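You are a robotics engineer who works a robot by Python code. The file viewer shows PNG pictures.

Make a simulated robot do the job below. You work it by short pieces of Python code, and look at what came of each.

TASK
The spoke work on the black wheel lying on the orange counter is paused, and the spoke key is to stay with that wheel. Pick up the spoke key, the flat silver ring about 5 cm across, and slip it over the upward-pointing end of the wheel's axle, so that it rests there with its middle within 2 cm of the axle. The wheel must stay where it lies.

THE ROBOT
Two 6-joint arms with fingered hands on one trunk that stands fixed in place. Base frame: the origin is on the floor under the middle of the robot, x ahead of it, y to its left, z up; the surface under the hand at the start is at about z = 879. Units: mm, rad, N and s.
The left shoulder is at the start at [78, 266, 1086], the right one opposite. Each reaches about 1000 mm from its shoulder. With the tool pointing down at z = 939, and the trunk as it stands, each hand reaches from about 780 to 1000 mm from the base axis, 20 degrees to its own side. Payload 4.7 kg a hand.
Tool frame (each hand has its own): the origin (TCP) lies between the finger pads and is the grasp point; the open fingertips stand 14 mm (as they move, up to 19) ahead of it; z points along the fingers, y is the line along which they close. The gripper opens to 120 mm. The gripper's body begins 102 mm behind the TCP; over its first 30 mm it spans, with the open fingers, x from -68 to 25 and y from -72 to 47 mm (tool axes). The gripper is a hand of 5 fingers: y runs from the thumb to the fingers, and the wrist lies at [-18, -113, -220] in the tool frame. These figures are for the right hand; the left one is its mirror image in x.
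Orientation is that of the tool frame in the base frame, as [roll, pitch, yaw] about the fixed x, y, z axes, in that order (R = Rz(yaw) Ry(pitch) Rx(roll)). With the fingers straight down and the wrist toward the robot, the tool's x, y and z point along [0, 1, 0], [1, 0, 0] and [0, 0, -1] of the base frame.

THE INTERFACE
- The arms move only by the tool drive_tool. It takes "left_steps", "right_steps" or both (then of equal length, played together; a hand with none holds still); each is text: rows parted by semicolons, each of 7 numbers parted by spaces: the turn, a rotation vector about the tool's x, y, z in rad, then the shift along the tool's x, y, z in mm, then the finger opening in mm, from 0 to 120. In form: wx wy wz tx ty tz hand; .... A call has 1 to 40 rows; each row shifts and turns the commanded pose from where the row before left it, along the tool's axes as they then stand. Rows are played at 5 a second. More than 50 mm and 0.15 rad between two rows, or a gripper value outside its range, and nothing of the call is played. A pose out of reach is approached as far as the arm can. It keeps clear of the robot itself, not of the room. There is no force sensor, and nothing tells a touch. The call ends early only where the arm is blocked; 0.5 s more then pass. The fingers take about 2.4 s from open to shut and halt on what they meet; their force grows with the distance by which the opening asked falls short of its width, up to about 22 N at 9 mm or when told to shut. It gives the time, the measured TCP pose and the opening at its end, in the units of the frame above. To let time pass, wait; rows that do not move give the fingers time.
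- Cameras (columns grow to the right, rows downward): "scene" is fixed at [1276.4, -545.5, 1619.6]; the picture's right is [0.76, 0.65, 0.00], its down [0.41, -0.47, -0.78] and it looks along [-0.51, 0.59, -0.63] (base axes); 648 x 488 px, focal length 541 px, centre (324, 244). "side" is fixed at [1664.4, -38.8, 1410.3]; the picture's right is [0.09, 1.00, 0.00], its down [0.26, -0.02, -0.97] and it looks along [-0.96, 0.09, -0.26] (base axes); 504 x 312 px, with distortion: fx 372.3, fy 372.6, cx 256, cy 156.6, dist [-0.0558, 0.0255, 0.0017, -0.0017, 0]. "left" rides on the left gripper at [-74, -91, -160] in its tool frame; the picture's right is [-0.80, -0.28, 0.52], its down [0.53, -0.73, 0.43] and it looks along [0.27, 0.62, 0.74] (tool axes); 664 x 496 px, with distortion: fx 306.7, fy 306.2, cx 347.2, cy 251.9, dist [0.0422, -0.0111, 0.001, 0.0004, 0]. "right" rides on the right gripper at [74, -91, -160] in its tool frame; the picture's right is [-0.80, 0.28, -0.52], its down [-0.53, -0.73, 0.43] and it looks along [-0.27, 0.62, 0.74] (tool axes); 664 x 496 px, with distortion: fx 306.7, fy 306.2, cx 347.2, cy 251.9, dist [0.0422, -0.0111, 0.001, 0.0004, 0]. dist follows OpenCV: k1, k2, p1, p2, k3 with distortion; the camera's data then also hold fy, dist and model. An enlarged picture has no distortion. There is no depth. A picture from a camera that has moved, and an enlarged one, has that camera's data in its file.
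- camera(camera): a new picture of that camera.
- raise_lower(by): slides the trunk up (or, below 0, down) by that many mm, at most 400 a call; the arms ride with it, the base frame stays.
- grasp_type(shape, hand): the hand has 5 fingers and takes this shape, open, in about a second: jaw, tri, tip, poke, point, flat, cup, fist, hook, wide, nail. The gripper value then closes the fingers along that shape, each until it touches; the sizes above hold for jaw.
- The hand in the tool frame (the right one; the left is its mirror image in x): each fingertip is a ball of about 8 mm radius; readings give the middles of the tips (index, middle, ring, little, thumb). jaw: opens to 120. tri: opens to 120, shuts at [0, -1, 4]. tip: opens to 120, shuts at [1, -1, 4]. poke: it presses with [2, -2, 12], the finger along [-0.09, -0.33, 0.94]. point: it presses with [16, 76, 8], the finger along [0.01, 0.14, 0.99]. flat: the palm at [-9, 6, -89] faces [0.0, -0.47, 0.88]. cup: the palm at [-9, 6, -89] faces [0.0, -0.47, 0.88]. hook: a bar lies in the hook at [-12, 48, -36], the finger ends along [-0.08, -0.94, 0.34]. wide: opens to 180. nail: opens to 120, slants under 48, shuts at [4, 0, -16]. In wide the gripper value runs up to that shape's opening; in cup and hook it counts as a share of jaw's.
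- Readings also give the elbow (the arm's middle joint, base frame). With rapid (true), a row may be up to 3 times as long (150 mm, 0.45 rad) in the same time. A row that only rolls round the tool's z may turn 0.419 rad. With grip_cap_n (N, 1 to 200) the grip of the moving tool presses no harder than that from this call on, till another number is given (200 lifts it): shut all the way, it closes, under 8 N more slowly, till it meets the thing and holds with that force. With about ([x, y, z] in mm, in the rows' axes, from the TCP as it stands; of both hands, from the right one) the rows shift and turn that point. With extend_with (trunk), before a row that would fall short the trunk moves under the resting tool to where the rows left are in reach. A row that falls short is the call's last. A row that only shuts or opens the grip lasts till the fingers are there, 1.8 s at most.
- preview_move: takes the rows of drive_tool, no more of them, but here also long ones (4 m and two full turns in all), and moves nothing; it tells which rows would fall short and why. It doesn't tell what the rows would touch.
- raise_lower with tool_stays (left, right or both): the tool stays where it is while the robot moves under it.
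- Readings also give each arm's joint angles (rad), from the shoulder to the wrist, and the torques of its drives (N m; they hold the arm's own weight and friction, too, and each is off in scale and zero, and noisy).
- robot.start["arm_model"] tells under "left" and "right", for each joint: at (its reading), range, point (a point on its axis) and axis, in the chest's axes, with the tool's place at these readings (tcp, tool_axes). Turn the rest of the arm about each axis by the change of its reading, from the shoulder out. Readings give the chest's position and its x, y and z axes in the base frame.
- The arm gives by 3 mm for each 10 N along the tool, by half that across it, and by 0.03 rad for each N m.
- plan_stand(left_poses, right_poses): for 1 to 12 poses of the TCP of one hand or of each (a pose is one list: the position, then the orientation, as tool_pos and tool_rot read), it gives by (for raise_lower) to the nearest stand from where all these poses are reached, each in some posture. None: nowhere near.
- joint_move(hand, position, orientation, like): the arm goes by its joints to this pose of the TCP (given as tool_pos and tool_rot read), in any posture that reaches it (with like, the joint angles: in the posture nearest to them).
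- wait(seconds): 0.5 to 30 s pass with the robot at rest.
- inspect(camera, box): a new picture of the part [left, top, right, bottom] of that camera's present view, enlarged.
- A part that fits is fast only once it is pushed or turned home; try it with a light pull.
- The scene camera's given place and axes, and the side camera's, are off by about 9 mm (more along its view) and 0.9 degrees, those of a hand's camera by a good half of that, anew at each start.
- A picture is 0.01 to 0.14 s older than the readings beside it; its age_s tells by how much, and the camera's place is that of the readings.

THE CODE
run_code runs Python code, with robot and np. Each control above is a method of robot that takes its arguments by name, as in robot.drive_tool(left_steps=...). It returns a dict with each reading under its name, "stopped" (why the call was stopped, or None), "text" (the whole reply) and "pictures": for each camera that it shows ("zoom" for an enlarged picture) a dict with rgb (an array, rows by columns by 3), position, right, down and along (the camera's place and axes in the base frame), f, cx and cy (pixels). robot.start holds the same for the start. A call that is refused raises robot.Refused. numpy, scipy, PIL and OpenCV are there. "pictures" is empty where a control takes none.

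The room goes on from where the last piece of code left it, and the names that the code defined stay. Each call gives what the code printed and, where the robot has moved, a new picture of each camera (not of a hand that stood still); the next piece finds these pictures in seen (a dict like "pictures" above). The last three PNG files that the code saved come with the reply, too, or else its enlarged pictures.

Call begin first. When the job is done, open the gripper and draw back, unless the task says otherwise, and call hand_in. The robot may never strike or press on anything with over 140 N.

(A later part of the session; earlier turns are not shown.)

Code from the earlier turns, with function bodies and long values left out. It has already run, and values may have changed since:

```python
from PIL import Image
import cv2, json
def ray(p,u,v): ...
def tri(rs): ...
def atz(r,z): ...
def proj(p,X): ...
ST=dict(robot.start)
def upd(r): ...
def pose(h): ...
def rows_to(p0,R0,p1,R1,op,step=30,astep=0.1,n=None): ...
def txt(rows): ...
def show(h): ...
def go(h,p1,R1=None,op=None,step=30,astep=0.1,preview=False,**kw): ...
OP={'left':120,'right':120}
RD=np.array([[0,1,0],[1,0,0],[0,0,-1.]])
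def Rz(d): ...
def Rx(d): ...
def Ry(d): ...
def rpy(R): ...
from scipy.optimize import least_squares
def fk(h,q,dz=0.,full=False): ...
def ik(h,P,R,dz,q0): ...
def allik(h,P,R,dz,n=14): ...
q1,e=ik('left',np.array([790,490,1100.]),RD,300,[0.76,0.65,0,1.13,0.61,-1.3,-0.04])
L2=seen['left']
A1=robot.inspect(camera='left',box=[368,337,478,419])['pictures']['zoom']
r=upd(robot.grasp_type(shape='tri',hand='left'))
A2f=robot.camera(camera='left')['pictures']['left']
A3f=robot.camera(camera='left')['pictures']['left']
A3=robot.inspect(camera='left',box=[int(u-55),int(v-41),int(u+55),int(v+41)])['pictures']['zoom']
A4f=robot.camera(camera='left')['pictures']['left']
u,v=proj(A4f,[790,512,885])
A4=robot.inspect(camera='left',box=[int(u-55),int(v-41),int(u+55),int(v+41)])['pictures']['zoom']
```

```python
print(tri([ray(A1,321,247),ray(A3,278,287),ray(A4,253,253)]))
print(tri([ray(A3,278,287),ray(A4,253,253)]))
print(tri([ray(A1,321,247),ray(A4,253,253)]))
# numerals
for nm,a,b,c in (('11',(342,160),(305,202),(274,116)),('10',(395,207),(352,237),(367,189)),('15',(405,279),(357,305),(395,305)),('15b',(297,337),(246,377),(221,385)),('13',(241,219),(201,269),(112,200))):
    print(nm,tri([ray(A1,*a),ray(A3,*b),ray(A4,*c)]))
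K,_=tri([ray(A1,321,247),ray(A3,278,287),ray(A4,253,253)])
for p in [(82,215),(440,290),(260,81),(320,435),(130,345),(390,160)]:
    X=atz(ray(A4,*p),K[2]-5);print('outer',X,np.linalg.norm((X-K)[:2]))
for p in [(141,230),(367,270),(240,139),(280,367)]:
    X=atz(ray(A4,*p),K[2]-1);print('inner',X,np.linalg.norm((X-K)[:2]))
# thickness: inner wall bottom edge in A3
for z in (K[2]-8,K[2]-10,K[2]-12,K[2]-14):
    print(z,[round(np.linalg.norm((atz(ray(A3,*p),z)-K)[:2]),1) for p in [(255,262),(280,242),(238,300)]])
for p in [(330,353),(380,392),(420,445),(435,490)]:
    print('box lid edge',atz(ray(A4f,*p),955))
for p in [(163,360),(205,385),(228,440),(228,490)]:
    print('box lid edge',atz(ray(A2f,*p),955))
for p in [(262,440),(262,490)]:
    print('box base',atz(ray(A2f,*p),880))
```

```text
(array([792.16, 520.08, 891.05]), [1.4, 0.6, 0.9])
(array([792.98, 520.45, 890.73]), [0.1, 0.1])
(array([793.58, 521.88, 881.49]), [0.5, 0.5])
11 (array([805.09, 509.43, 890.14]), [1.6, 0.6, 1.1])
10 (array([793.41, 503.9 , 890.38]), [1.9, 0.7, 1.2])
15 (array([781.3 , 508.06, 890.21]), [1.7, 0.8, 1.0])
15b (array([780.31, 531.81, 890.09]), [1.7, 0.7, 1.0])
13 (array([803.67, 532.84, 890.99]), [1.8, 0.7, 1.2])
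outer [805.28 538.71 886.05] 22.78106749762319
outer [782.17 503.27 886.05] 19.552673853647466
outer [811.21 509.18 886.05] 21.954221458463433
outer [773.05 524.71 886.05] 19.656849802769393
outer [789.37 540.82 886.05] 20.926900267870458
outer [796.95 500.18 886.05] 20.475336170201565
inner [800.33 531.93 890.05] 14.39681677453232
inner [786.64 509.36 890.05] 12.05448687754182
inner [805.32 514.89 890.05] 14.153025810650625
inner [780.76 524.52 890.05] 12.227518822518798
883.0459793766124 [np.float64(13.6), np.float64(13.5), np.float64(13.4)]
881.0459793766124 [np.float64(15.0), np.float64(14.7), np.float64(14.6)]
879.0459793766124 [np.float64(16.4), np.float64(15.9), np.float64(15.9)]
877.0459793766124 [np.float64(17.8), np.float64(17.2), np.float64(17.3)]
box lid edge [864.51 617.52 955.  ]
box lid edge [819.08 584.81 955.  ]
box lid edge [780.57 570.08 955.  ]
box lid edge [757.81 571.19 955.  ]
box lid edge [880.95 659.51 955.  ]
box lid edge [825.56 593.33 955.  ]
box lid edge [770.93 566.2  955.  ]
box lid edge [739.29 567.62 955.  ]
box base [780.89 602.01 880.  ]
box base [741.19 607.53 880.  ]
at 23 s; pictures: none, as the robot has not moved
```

```python
def crop(p,box,s=3):
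    im=Image.fromarray(p['rgb']).crop(box);return im.resize((im.width*s,im.height*s),Image.LANCZOS)
W=Image.new('RGB',(1500,1000))
W.paste(crop(A4f,(190,330,440,496)),(0,0));W.paste(crop(A2f,(50,330,300,496)),(750,0))
W.paste(crop(A3f,(110,330,360,496)),(0,500));W.paste(crop(L2,(170,330,420,496)),(750,500))
W.save('box.png')
B1=robot.inspect(camera='side',box=[400,180,504,280])['pictures']['zoom']
Image.fromarray(B1['rgb']).save('b1.png')
```

```text
at 23 s; pictures: box.png, b1.png
```

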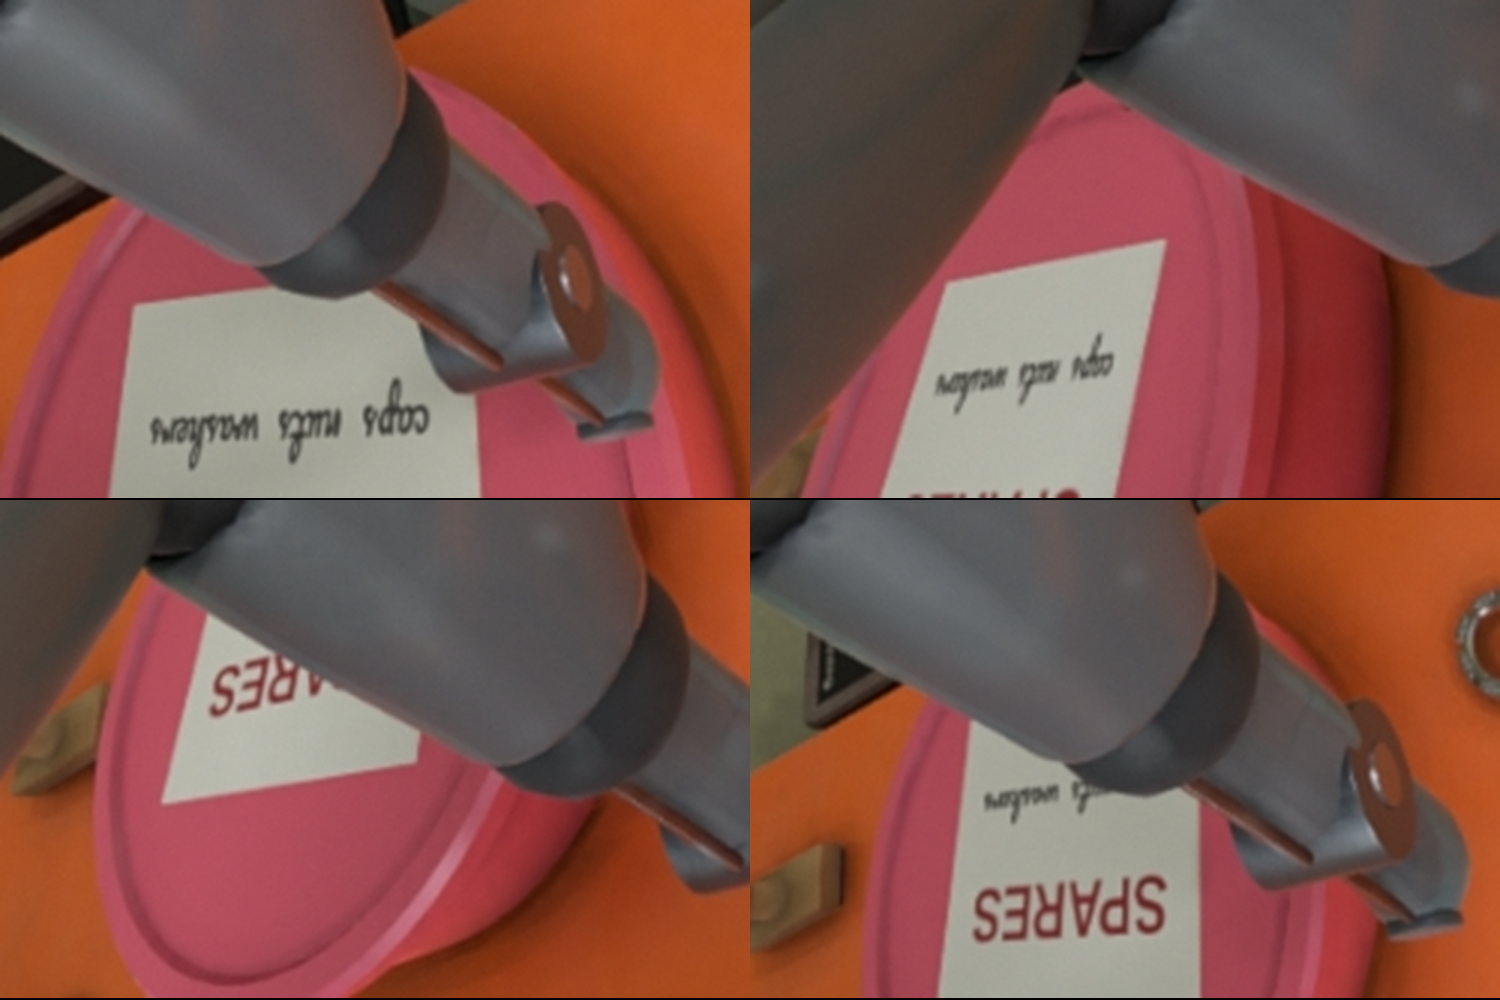

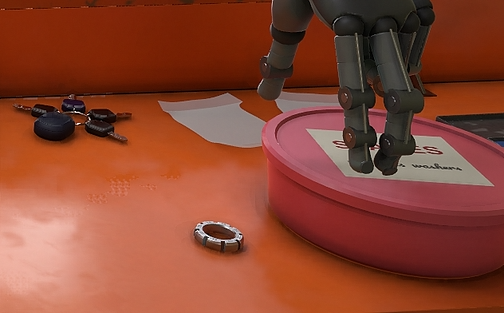

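```python
f4=lambda x,y:ray(A4f,190+x/3,330+y/3)
f2=lambda x,y:ray(A2f,50+(x-750)/3,330+y/3)
f3=lambda x,y:ray(A3f,110+x/3,330+(y-500)/3)
fl=lambda x,y:ray(L2,170+(x-750)/3,330+(y-500)/3)
print(tri([f4(134,305),f2(946,283)]))
print(tri([f4(428,415),f2(1112,360)]))
c,e=tri([f4(152,432),f2(936,385),fl(985,803)]);print(c,e)
zl=c[2]
pts=[atz(r,zl)[:2] for r in (f4(410,68),f4(515,128),f4(675,420),f4(690,495),f4(115,200),f4(5,440),f2(1245,180),f2(1258,330),f2(1243,495),f2(1085,85),f3(95,780),f3(145,990),f3(470,830),f3(400,940),fl(865,900),fl(925,705))]
pts=np.array(pts);print(pts)
s=least_squares(lambda x:np.linalg.norm(pts-x[:2],axis=1)-x[2],[760,680,110]);print(s.x,s.fun)
BOX=s.x
print('gap key centre to lid edge',np.linalg.norm(K[:2]-BOX[:2])-BOX[2])
```

```text
(array([845.27, 737.07, 951.18]), [0.1, 0.1])
(array([788.36, 640.21, 952.  ]), [0.2, 0.2])
[810.32 729.88 952.1 ] [0.9, 1.1, 1.9]
[[867.62 622.34]
 [838.49 595.76]
 [769.93 580.2 ]
 [757.97 582.52]
 [878.46 743.02]
 [827.2  792.37]
 [817.25 583.78]
 [775.32 579.18]
 [740.88 585.17]
 [886.79 666.78]
 [770.23 800.93]
 [696.   759.57]
 [693.21 626.56]
 [676.79 653.84]
 [797.07 798.14]
 [859.45 760.84]]
[780.66 689.66 110.13] [-0.16  0.14 -0.15 -0.61  1.28  2.63  1.89  0.48  1.68 -1.56  1.63 -0.34 -2.29 -0.26 -0.41 -3.95]
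gap key centre to lid edge 59.833266837765066
at 23 s; pictures: none, as the robot has not moved
```

```python
for yaw in (-10,-20,-25,-30):
    for z in (890,960):
        q,e=ik('left',np.array([793,521,z],float),Rz(yaw)@RD,300,ST['left_joint angles']);print(yaw,z,q,round(e,1),fk('left',q,300,True)[2][3])
go('left',[793,490,1020],RD,op=120)
go('left',[793,490,975],RD,op=62)
print(ST['left_fingertips'])
H1=robot.inspect(camera='side',box=[370,170,484,280])['pictures']['zoom']
H2=robot.inspect(camera='scene',box=[400,80,560,210])['pictures']['zoom']
```

```text
-10 890 [ 0.69  0.59  0.    0.77  0.8  -0.97 -0.49] 0.0 [ 370.41  470.72 1143.96]
-10 960 [ 0.69  0.65  0.    0.96  0.78 -1.12 -0.36] 0.0 [ 364.79  490.46 1155.01]
-20 890 [ 0.75  0.61  0.    0.63  0.96 -0.99 -0.78] 0.0 [ 387.28  470.49 1164.67]
-20 960 [ 0.73  0.66  0.    0.86  0.92 -1.14 -0.62] 0.0 [ 376.18  491.6  1170.39]
-25 890 [ 0.8   0.61  0.    0.53  1.03 -1.01 -0.94] 0.0 [ 399.68  467.98 1179.69]
-25 960 [ 0.76  0.67  0.    0.79  0.98 -1.16 -0.75] 0.0 [ 383.97  490.61 1179.96]
-30 890 [ 0.87  0.61  0.    0.37  1.09 -1.02 -1.13] 0.0 [ 418.24  461.98 1203.42]
-30 960 [ 0.8   0.67  0.    0.71  1.03 -1.18 -0.88] 0.0 [ 393.41  488.39 1191.38]
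left [793.4, 488.2, 1018.9] [3.141, -0.003, 1.57] open 118.4 elbow [362.6, 486.3, 1151.6] q [0.672, 0.635, 0.0, 1.234, 0.597, -1.288, -0.005] stopped None
left [793.6, 493.2, 975.8] [-3.141, -0.001, 1.569] open 73.0 elbow [350.8, 479.6, 1134.6] q [0.646, 0.607, 0.0, 1.162, 0.59, -1.201, -0.047] stopped None
[[-10.0, 42.9, 5.3], [9.9, 44.0, 5.0], [30.8, -8.3, -66.0], [42.4, -10.0, -73.0], [0.4, -45.3, 4.2]]
at 25 s; pictures: scene, left, side, 055_zoom.png, 056_zoom.png
```

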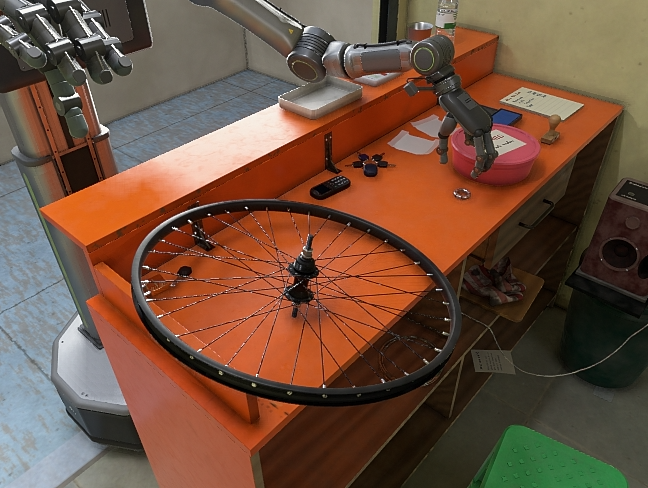

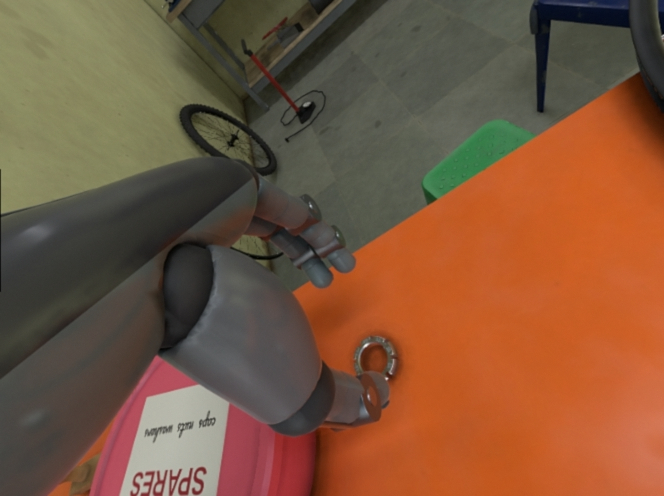

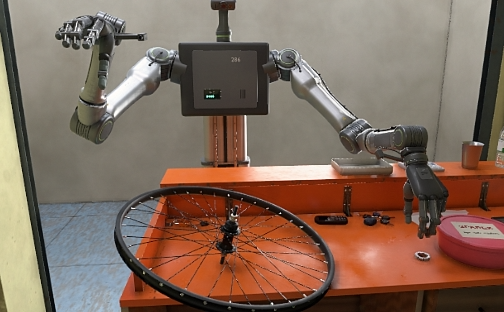

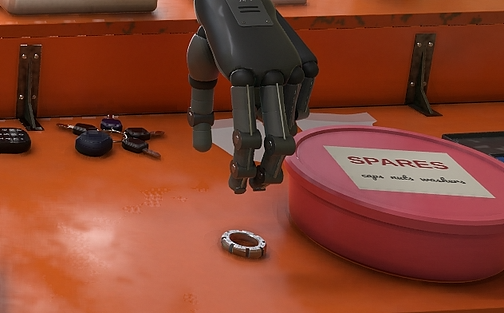

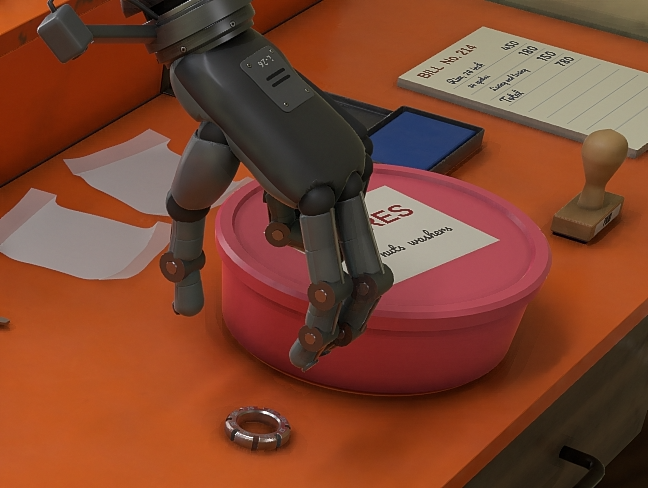

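```python
RG=Rz(-20)@RD
go('left',[793,519,965],RG,op=64)
go('left',[793,519,935],RG,op=64,step=15)
r=upd(robot.wait(seconds=0.6));show('left');print(ST['left_fingertips'])
def tipsW(h='left'):
    p,R=pose(h);return [p+R@np.array(t) for t in ST[h+'_fingertips']]
def overlay(pic,name,pts=(),circ=(),tips=True):
    im=pic['rgb'].copy()
    if tips:
        for i in (0,1,4):
            X=tipsW()[i];u=proj(pic,X);d=(X-pic['position'])@pic['along']
            cv2.circle(im,tuple(int(round(a)) for a in u),int(8*pic['f']/d),(0,255,0),1,cv2.LINE_AA)
    for X in pts:
        u=proj(pic,X);cv2.drawMarker(im,tuple(int(round(a)) for a in u),(0,255,255),cv2.MARKER_CROSS,10,1)
    for c,n,rad in circ:
        n=np.array(n,float);n/=np.linalg.norm(n);a=np.cross(n,[1,0,0]);a/=np.linalg.norm(a);b=np.cross(n,a)
        P=np.array([proj(pic,np.array(c)+rad*(np.cos(t)*a+np.sin(t)*b)) for t in np.linspace(0,2*np.pi,50)])
        cv2.polylines(im,[np.round(P*16).astype(np.int32)],True,(0,255,255),1,cv2.LINE_AA,4)
    Image.fromarray(im).save(name)
C1=robot.inspect(camera='left',box=[260,245,460,395])['pictures']['zoom']
overlay(C1,'c1.png',[K],[(K,[0,0,1],14.5)])
H1=robot.inspect(camera='side',box=[380,200,480,275])['pictures']['zoom'];overlay(H1,'h1.png',[K])
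H2=robot.inspect(camera='scene',box=[410,120,530,210])['pictures']['zoom'];overlay(H2,'h2.png',[K])
```

```text
left [792.4, 518.0, 963.3] [3.139, -0.002, 1.224] open 63.6 elbow [366.5, 495.2, 1167.2] q [0.703, 0.667, 0.0, 0.923, 0.913, -1.157, -0.579] stopped None
left [792.1, 516.8, 935.1] [-3.141, 0.004, 1.221] open 63.6 elbow [369.2, 485.1, 1164.3] q [0.707, 0.644, 0.0, 0.845, 0.923, -1.107, -0.639] stopped None
left [791.9, 517.0, 934.9] [-3.141, 0.0, 1.221] open 63.6 elbow [369.2, 485.1, 1164.3] q [0.707, 0.644, 0.0, 0.845, 0.922, -1.105, -0.639] stopped None
[[-9.8, 40.1, 4.7], [10.3, 40.2, 5.2], [30.3, -7.9, -65.3], [42.4, -10.0, -73.0], [0.2, -42.0, 3.4]]
at 28 s; pictures: scene, left, side, c1.png, h1.png, h2.png
```

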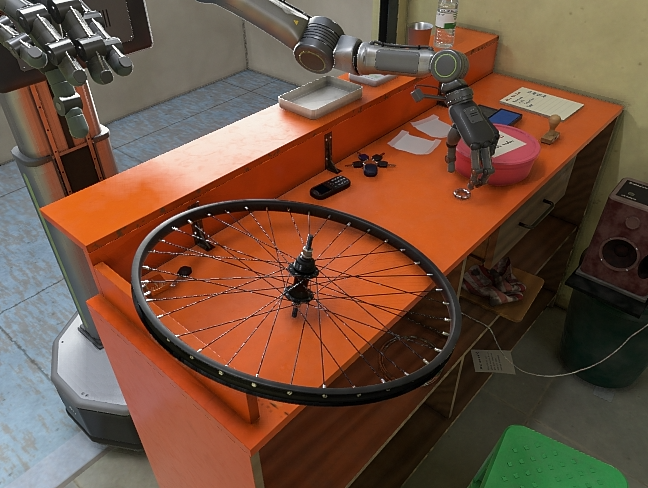

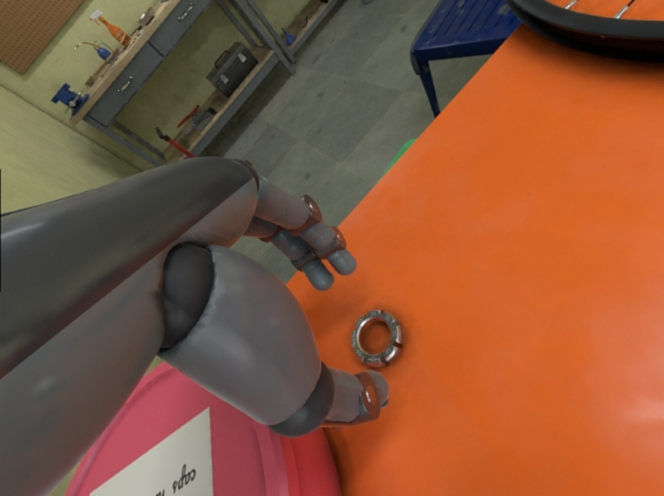

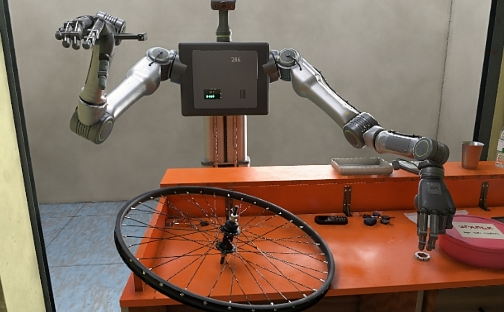

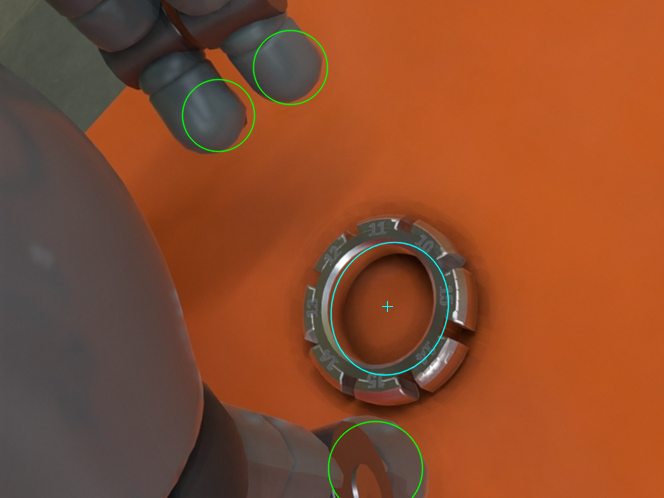

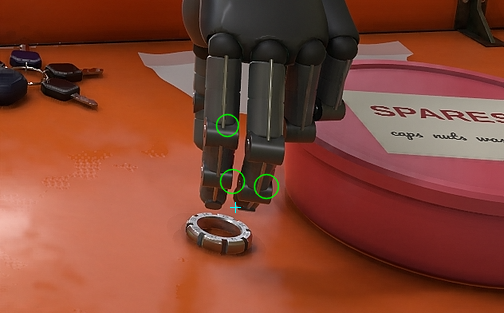

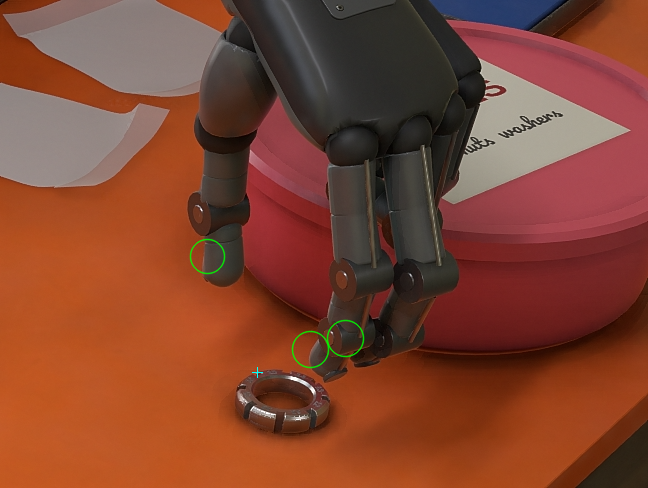

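```python
go('left',[792.5,520.5,912],RG,op=60,step=8)
r=upd(robot.wait(seconds=0.5));show('left');print(ST['left_joint torques'])
go('left',[792.5,520.5,902],RG,op=60,step=4)
r=upd(robot.wait(seconds=0.5));show('left');print(ST['left_joint torques'],ST['left_fingertips'])
C1=robot.inspect(camera='left',box=[260,245,460,395])['pictures']['zoom']
overlay(C1,'c1.png',[K],[(K,[0,0,1],14.5)])
H1=robot.inspect(camera='side',box=[385,215,469,271])['pictures']['zoom'];overlay(H1,'h1.png',tips=False)
H2=robot.inspect(camera='scene',box=[415,140,523,221])['pictures']['zoom'];overlay(H2,'h2.png',tips=False)
```

```text
left [793.1, 521.6, 911.5] [-3.141, 0.0, 1.221] open 59.6 elbow [375.8, 480.1, 1161.7] q [0.721, 0.63, 0.0, 0.75, 0.941, -1.051, -0.707] stopped None
left [792.7, 521.9, 911.5] [-3.141, 0.0, 1.221] open 59.6 elbow [375.8, 484.3, 1162.4] q [0.719, 0.63, 0.0, 0.754, 0.941, -1.051, -0.707] stopped None
[26.41, 18.32, -0.67, 8.28, 0.85, 0.8, -0.13]
left [793.6, 520.7, 903.7] [-3.138, 0.001, 1.219] open 59.8 elbow [380.1, 475.4, 1160.1] q [0.721, 0.621, 0.0, 0.728, 0.944, -1.033, -0.724] stopped None
left [793.3, 520.8, 903.5] [-3.141, 0.003, 1.222] open 59.8 elbow [377.4, 477.5, 1160.7] q [0.721, 0.621, 0.0, 0.73, 0.942, -1.033, -0.724] stopped None
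[26.62, 17.8, -0.74, 8.03, 0.83, 0.95, -0.15] [[-10.0, 38.2, 5.5], [9.3, 39.3, 5.1], [29.7, -7.9, -66.1], [42.4, -10.0, -73.0], [-0.1, -39.3, 4.7]]
at 31 s; pictures: scene, left, side, c1.png, h1.png, h2.png
```

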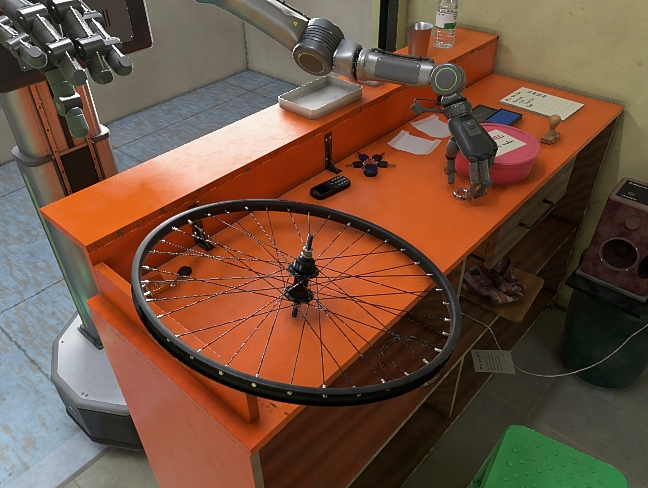

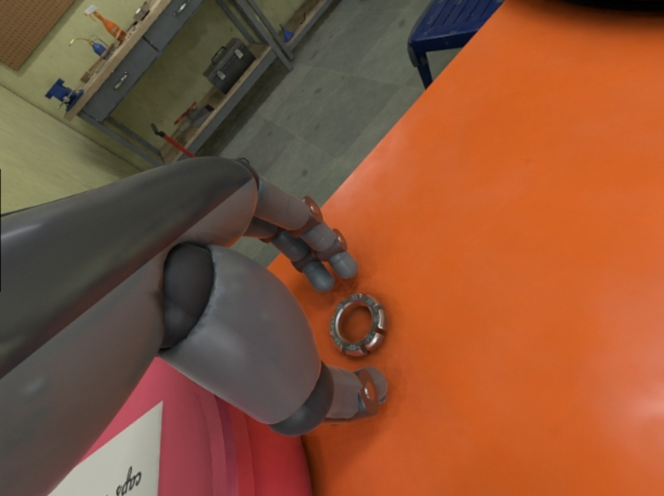

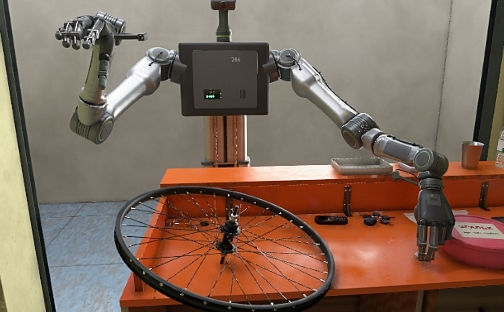

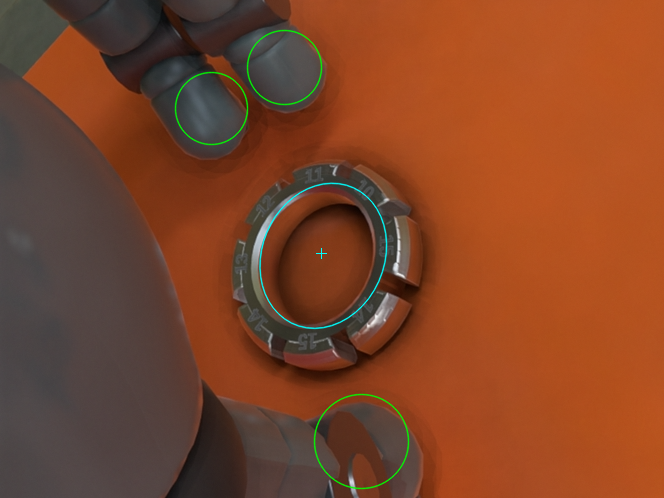

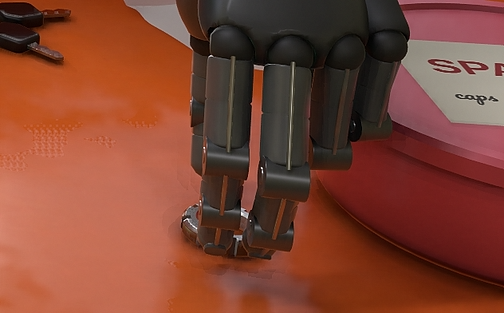

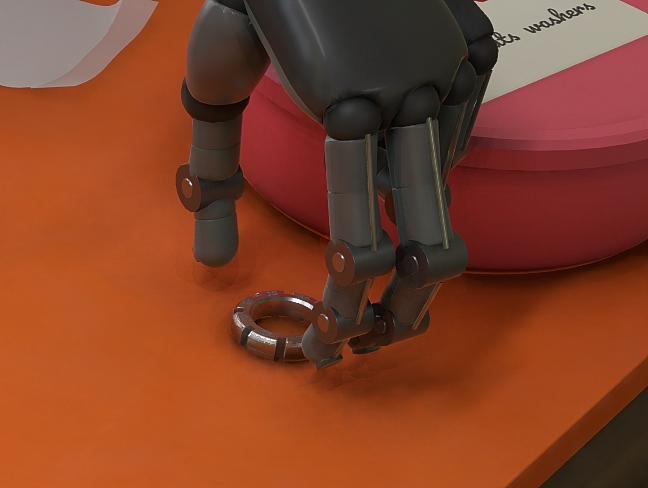

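```python
def rel(h,d,op=None,n=1,hold=2,**kw):
    p,R=pose(h)
    if op is None: op=OP[h]
    t=R.T@np.array(d,float)/n
    rows=[[0,0,0]+list(t)+[op]]*n+[[0]*6+[op]]*hold
    r=upd(robot.drive_tool(**{h+'_steps':txt(rows)},**kw));OP[h]=op
    print(ST[h+'_tool_pos'],ST[h+'_tool_rot'],ST[h+'_opening'],ST[h+'_joint torques'],ST['stopped'])
    return r
rel('left',[-0.5,0,-2],op=54)
for i in range(3):
    rel('left',[0,0,-2]);print('   ',ST['left_fingertips'])
```

```text
[791.9, 520.3, 900.7] [-3.141, 0.003, 1.222] 53.2 [26.45, 18.2, -0.65, 8.17, 0.74, 0.84, -0.11] None
[792.3, 520.9, 898.3] [-3.141, 0.003, 1.222] 53.6 [26.53, 17.38, -0.99, 8.31, 0.75, 0.88, -0.09] None
    [[-11.1, 36.6, 5.3], [9.8, 36.3, 4.8], [29.7, -7.9, -66.1], [42.4, -10.0, -73.0], [-0.4, -35.9, 4.4]]
[793.8, 521.0, 896.8] [-3.141, 0.003, 1.222] 53.6 [27.08, 17.03, -0.86, 8.74, 0.74, 0.92, -0.17] None
    [[-11.1, 36.6, 5.3], [9.8, 36.3, 4.8], [29.7, -7.9, -66.1], [42.4, -10.0, -73.0], [-0.4, -35.9, 4.4]]
[792.9, 520.4, 894.1] [-3.141, 0.003, 1.222] 53.6 [27.74, 17.61, -0.73, 7.99, 0.77, 0.93, -0.18] None
    [[-11.1, 36.6, 5.3], [9.8, 36.3, 4.8], [29.7, -7.9, -66.1], [42.4, -10.0, -73.0], [-0.4, -35.9, 4.4]]
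at 34 s; pictures: scene, left, side
```

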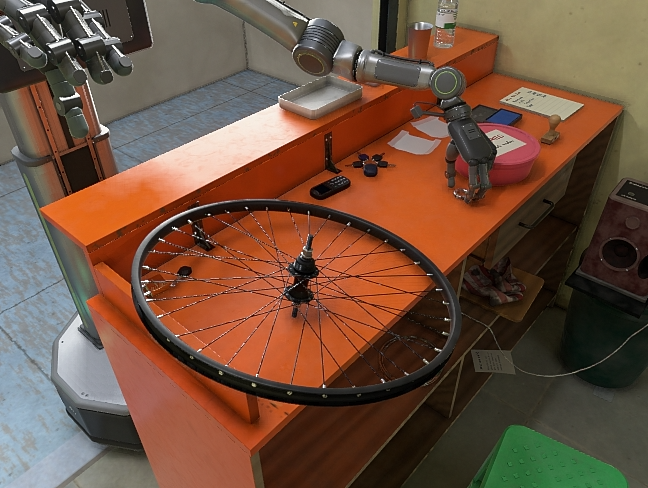

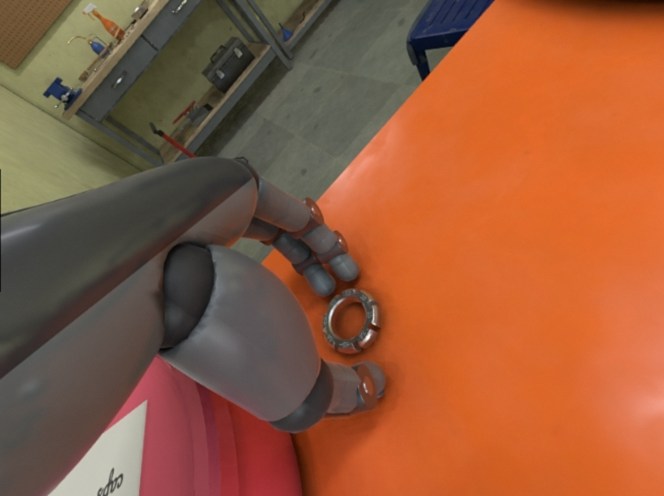

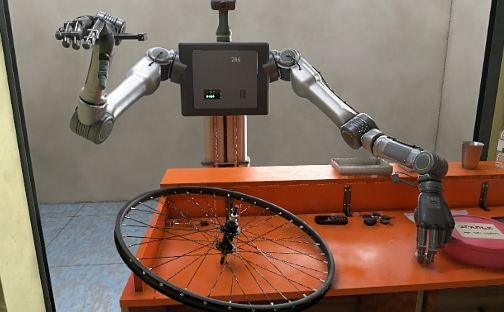

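```python
for i in range(3):
    rel('left',[0,0,-1.5]);print('   ',ST['left_fingertips'])
    if ST['left_joint torques'][0]<25.3: break
C1=robot.inspect(camera='left',box=[270,255,440,383])['pictures']['zoom']
overlay(C1,'c1.png',[K],[(K,[0,0,1],14.5)])
H2=robot.inspect(camera='scene',box=[415,140,523,221])['pictures']['zoom'];overlay(H2,'h2.png',tips=False)
```

```text
[793.8, 519.7, 893.2] [-3.139, 0.001, 1.22] 53.6 [27.46, 17.09, -0.57, 8.17, 0.72, 0.89, -0.17] None
    [[-11.1, 36.6, 5.3], [9.8, 36.3, 4.8], [29.7, -7.9, -66.1], [42.4, -10.0, -73.0], [-0.4, -35.9, 4.4]]
[793.8, 519.9, 893.0] [-3.139, -0.001, 1.22] 53.6 [25.68, 16.49, -0.65, 7.16, 0.44, 0.65, -0.21] None
    [[-11.1, 36.6, 5.3], [10.0, 36.3, 4.1], [29.7, -7.9, -66.1], [42.4, -10.0, -73.0], [-0.4, -35.9, 4.4]]
[794.0, 519.9, 893.0] [-3.139, 0.001, 1.22] 53.8 [23.77, 15.9, -0.47, 6.5, 0.26, 0.6, -0.2] None
    [[-10.0, 35.3, 5.3], [10.2, 35.4, 4.0], [29.7, -7.9, -66.1], [42.4, -10.0, -73.0], [-0.4, -35.9, 4.4]]
at 37 s; pictures: scene, side, c1.png, h2.png
```

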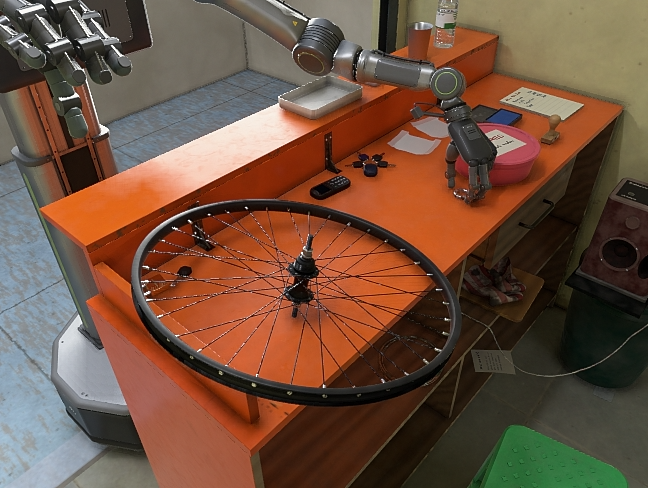

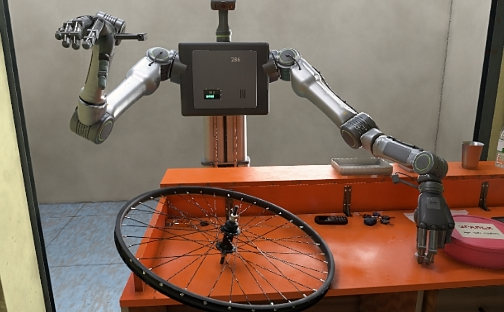

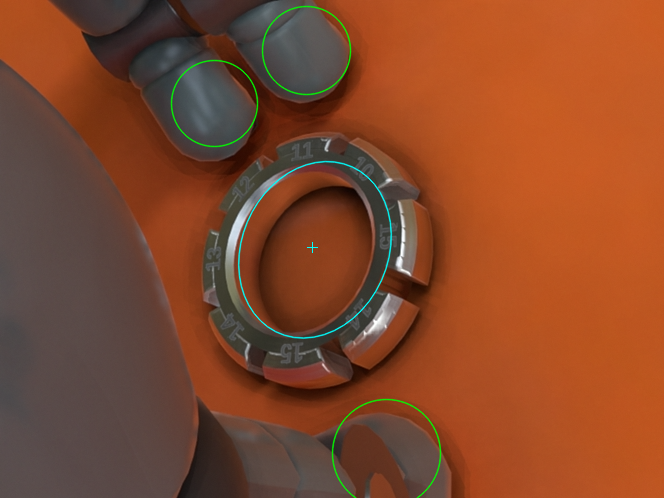

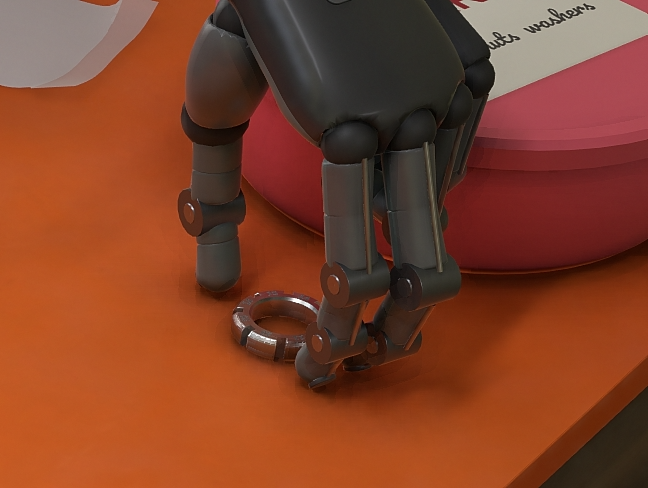

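```python
rel('left',[0,0,2.8])
r=upd(robot.drive_tool(left_steps='0 0 0 0 0 0 25; 0 0 0 0 0 0 25; 0 0 0 0 0 0 25; 0 0 0 0 0 0 25',grip_cap_n=8));OP['left']=25
show('left');print(ST['left_fingertips'],ST['left_joint torques'])
r=upd(robot.wait(seconds=1.0));show('left');print(ST['left_fingertips'],ST['left_joint torques'])
C1=robot.inspect(camera='left',box=[270,255,440,383])['pictures']['zoom']
overlay(C1,'c1.png',[K],[(K,[0,0,1],14.5)])
H2=robot.inspect(camera='scene',box=[415,140,523,221])['pictures']['zoom'];overlay(H2,'h2.png',tips=False)
```

```text
[793.7, 519.9, 893.4] [3.139, -0.001, 1.221] 53.4 [24.52, 16.44, -0.84, 7.83, 0.72, 0.36, -0.11] None
left [792.8, 519.0, 893.4] [-3.139, -0.001, 1.221] open 36.3 elbow [378.5, 472.2, 1159.0] q [0.726, 0.613, 0.0, 0.693, 0.949, -1.011, -0.75] stopped None
[[-10.4, 24.8, 3.5], [10.0, 24.8, 5.8], [28.7, -7.4, -74.9], [43.4, -7.9, -81.8], [-1.9, -27.3, 3.1]] [25.12, 16.24, -0.6, 7.8, 0.65, 0.66, -0.11]
left [792.8, 519.0, 893.4] [-3.139, -0.001, 1.221] open 36.3 elbow [378.5, 472.2, 1159.0] q [0.726, 0.613, 0.0, 0.693, 0.949, -1.011, -0.75] stopped None
[[-10.4, 24.8, 3.5], [11.0, 24.7, 5.7], [29.9, -4.8, -77.3], [43.7, -7.5, -84.2], [-0.7, -27.1, 2.4]] [25.24, 17.19, -0.37, 7.64, 0.74, 0.61, -0.12]
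at 40 s; pictures: scene, left, side, c1.png, h2.png
```

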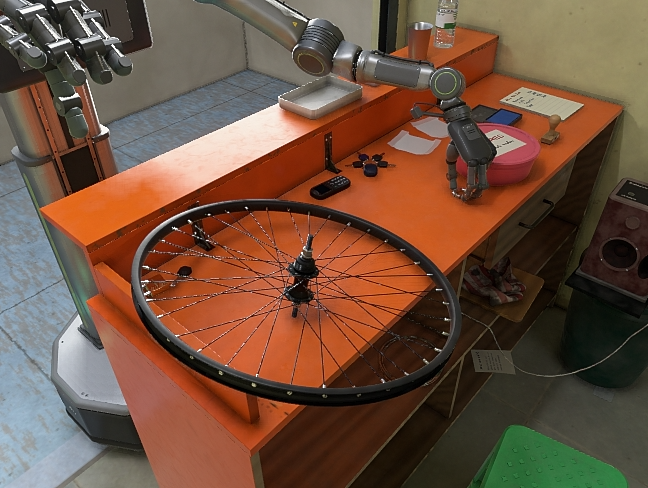

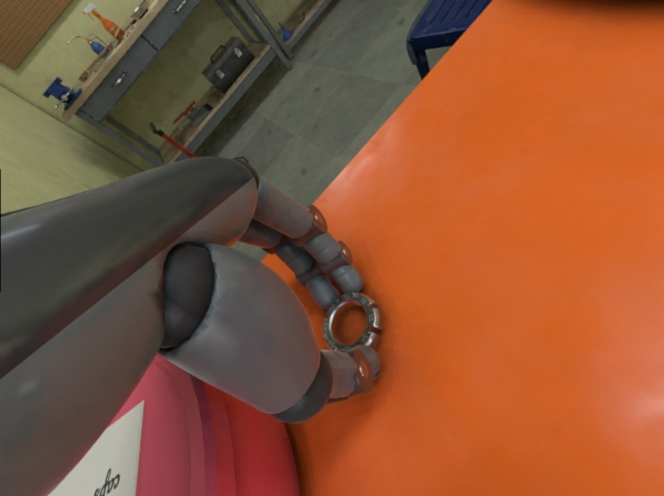

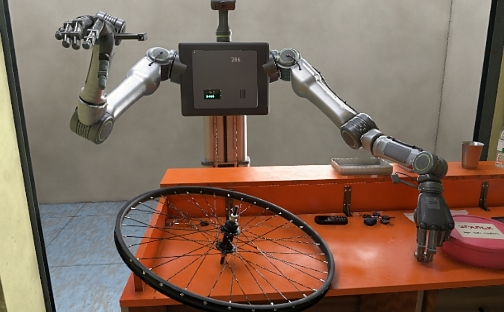

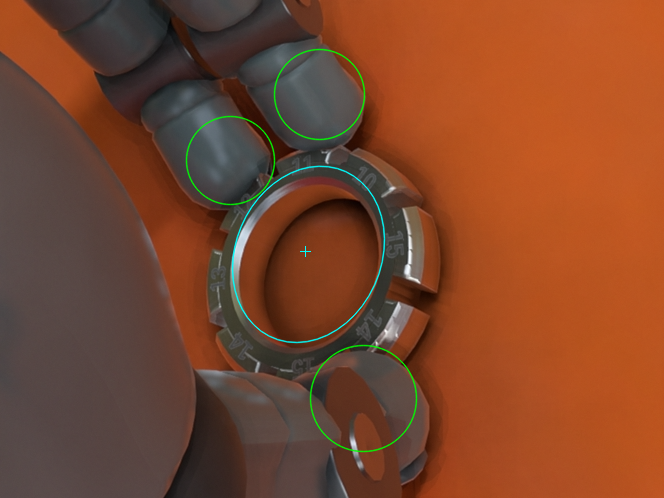

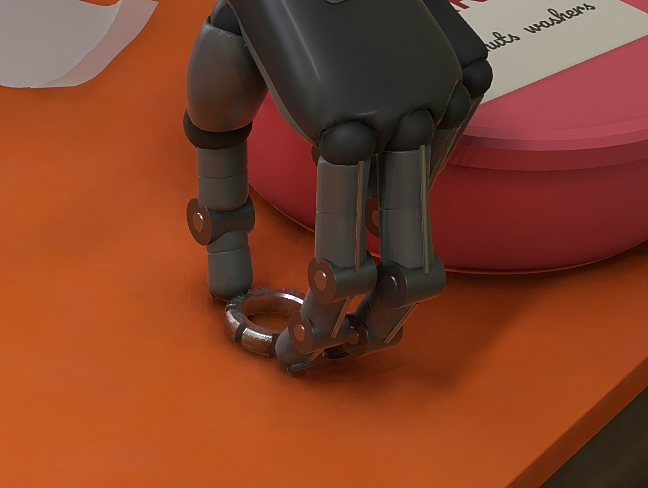

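```python
rel('left',[0,0,12],n=4,hold=4);print(ST['left_fingertips'])
C2=robot.inspect(camera='left',box=[270,255,440,383])['pictures']['zoom']
overlay(C2,'c1.png',tips=True)
H2=robot.inspect(camera='scene',box=[415,140,523,221])['pictures']['zoom'];overlay(H2,'h2.png',tips=False)
H1=robot.inspect(camera='side',box=[385,215,469,271])['pictures']['zoom'];overlay(H1,'h1.png',tips=False)
```

```text
[792.9, 521.0, 904.9] [-3.139, 0.0, 1.221] 36.4 [27.54, 17.94, -1.27, 9.14, 0.78, 0.83, -0.11] None
[[-9.5, 24.6, 4.0], [10.3, 25.0, 4.8], [29.9, -4.8, -77.3], [43.7, -7.5, -84.2], [-0.7, -27.1, 2.4]]
at 42 s; pictures: scene, left, side, c1.png, h2.png, h1.png
```

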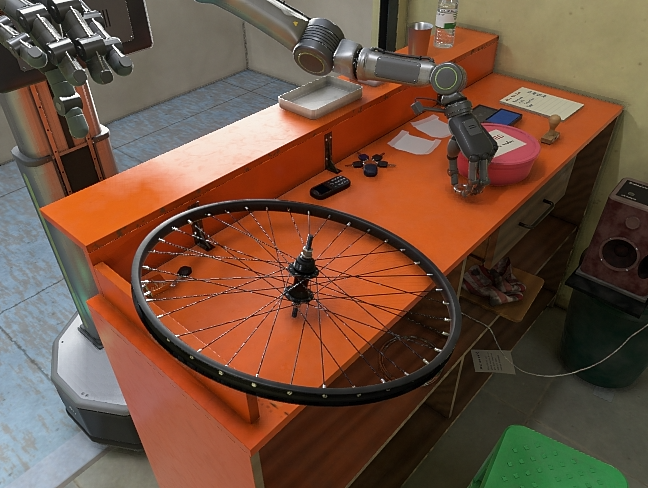

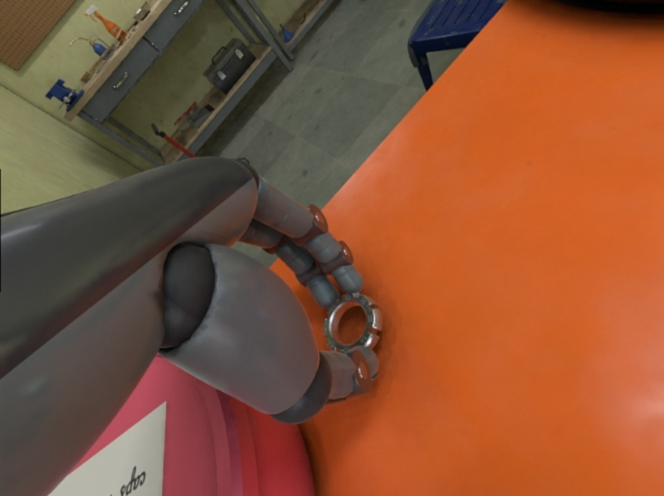

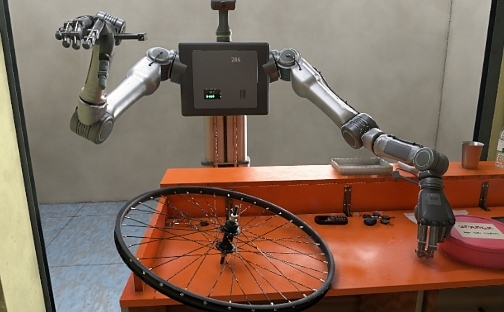

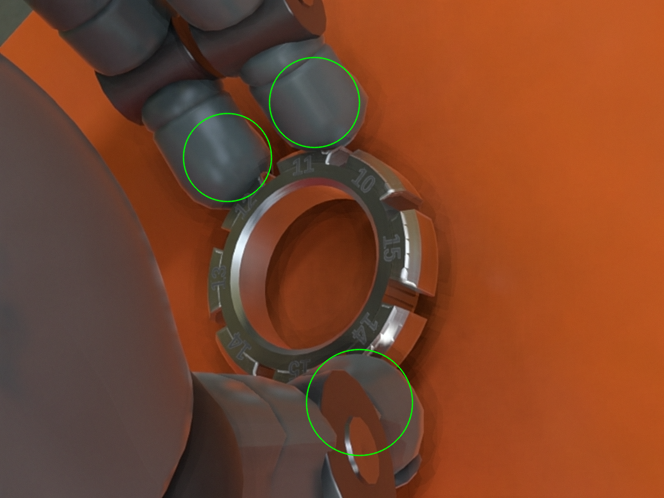

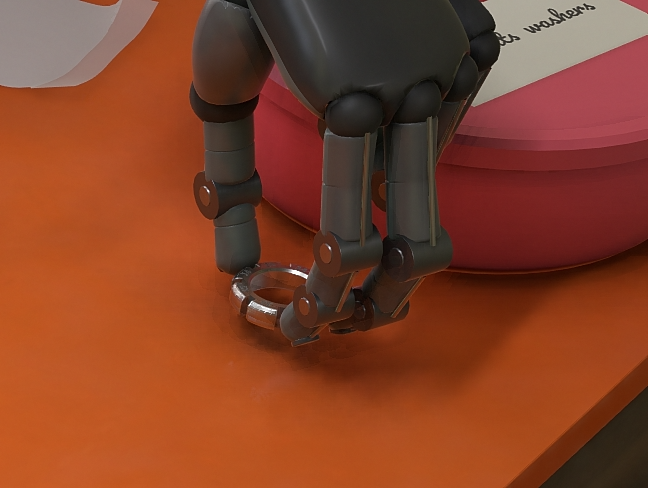

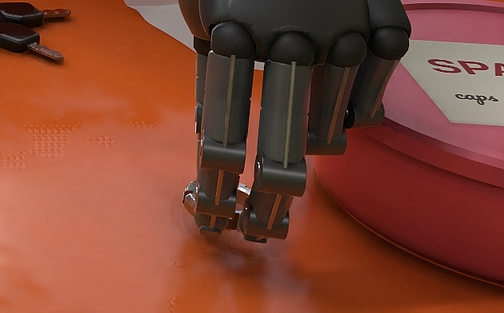

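```python
r=upd(robot.wait(seconds=8));print(ST['left_opening'],ST['left_fingertips'])
C3=robot.inspect(camera='left',box=[270,255,440,383])['pictures']['zoom']
def shift(a,b):
    ga=cv2.cvtColor(a['rgb'],cv2.COLOR_RGB2GRAY);gb=cv2.cvtColor(b['rgb'],cv2.COLOR_RGB2GRAY)
    out=[]
    for (x,y) in ((303,168),(364,181),(392,248),(372,326),(220,280),(240,345)):
        t=ga[y-16:y+16,x-16:x+16];s=gb[y-40:y+40,x-40:x+40]
        m=cv2.matchTemplate(s,t,cv2.TM_CCOEFF_NORMED);_,mx,_,l=cv2.minMaxLoc(m);out.append((l[0]-24,l[1]-24,round(mx,2)))
    return out
print(shift(C2,C3))
```

```text
34.2 [[-9.5, 24.6, 4.0], [9.6, 24.7, 3.7], [29.9, -4.8, -77.3], [43.7, -7.5, -84.2], [-0.8, -27.6, 3.8]]
[(2, 1, 0.96), (4, 0, 0.95), (6, -1, 0.95), (8, -1, 0.94), (2, 1, 0.97), (4, 1, 0.86)]
at 50 s; pictures: scene, side, 096_zoom.png
```

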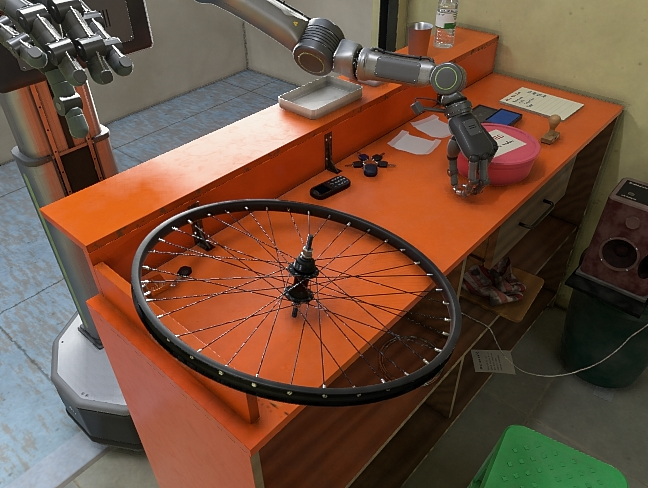

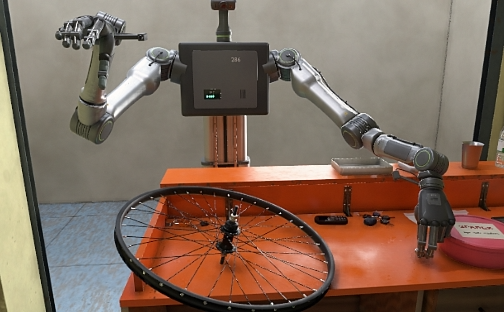

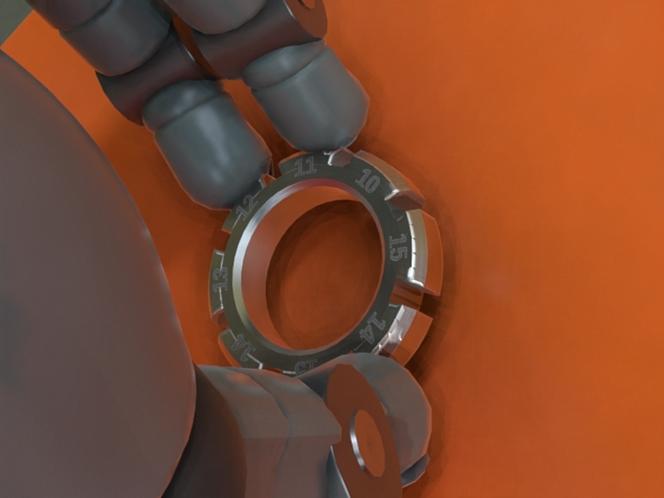

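```python
prev=C3
for i in range(2):
    r=upd(robot.wait(seconds=6));print(ST['left_opening'],ST['left_fingertips'])
    C4=robot.inspect(camera='left',box=[270,255,440,383])['pictures']['zoom'];print(shift(prev,C4));prev=C4
H2=robot.inspect(camera='scene',box=[425,155,506,216])['pictures']['zoom']
```

```text
34.5 [[-10.4, 23.5, 4.4], [9.6, 24.7, 3.7], [29.9, -4.8, -77.3], [43.7, -7.5, -84.2], [-0.2, -27.1, 4.4]]
[(0, -1, 0.94), (-1, 0, 0.98), (-1, 1, 0.94), (-2, 1, 0.99), (0, -1, 0.99), (0, 0, 0.9)]
34.8 [[-10.4, 23.5, 4.4], [9.6, 24.7, 3.7], [29.9, -4.8, -77.3], [43.7, -7.5, -84.2], [-2.1, -27.5, 3.8]]
[(0, -1, 0.95), (0, -2, 0.95), (1, -2, 0.93), (2, -2, 0.98), (1, 0, 0.99), (2, 0, 0.95)]
at 62 s; pictures: scene, side, 099_zoom.png, 101_zoom.png, 102_zoom.png
```

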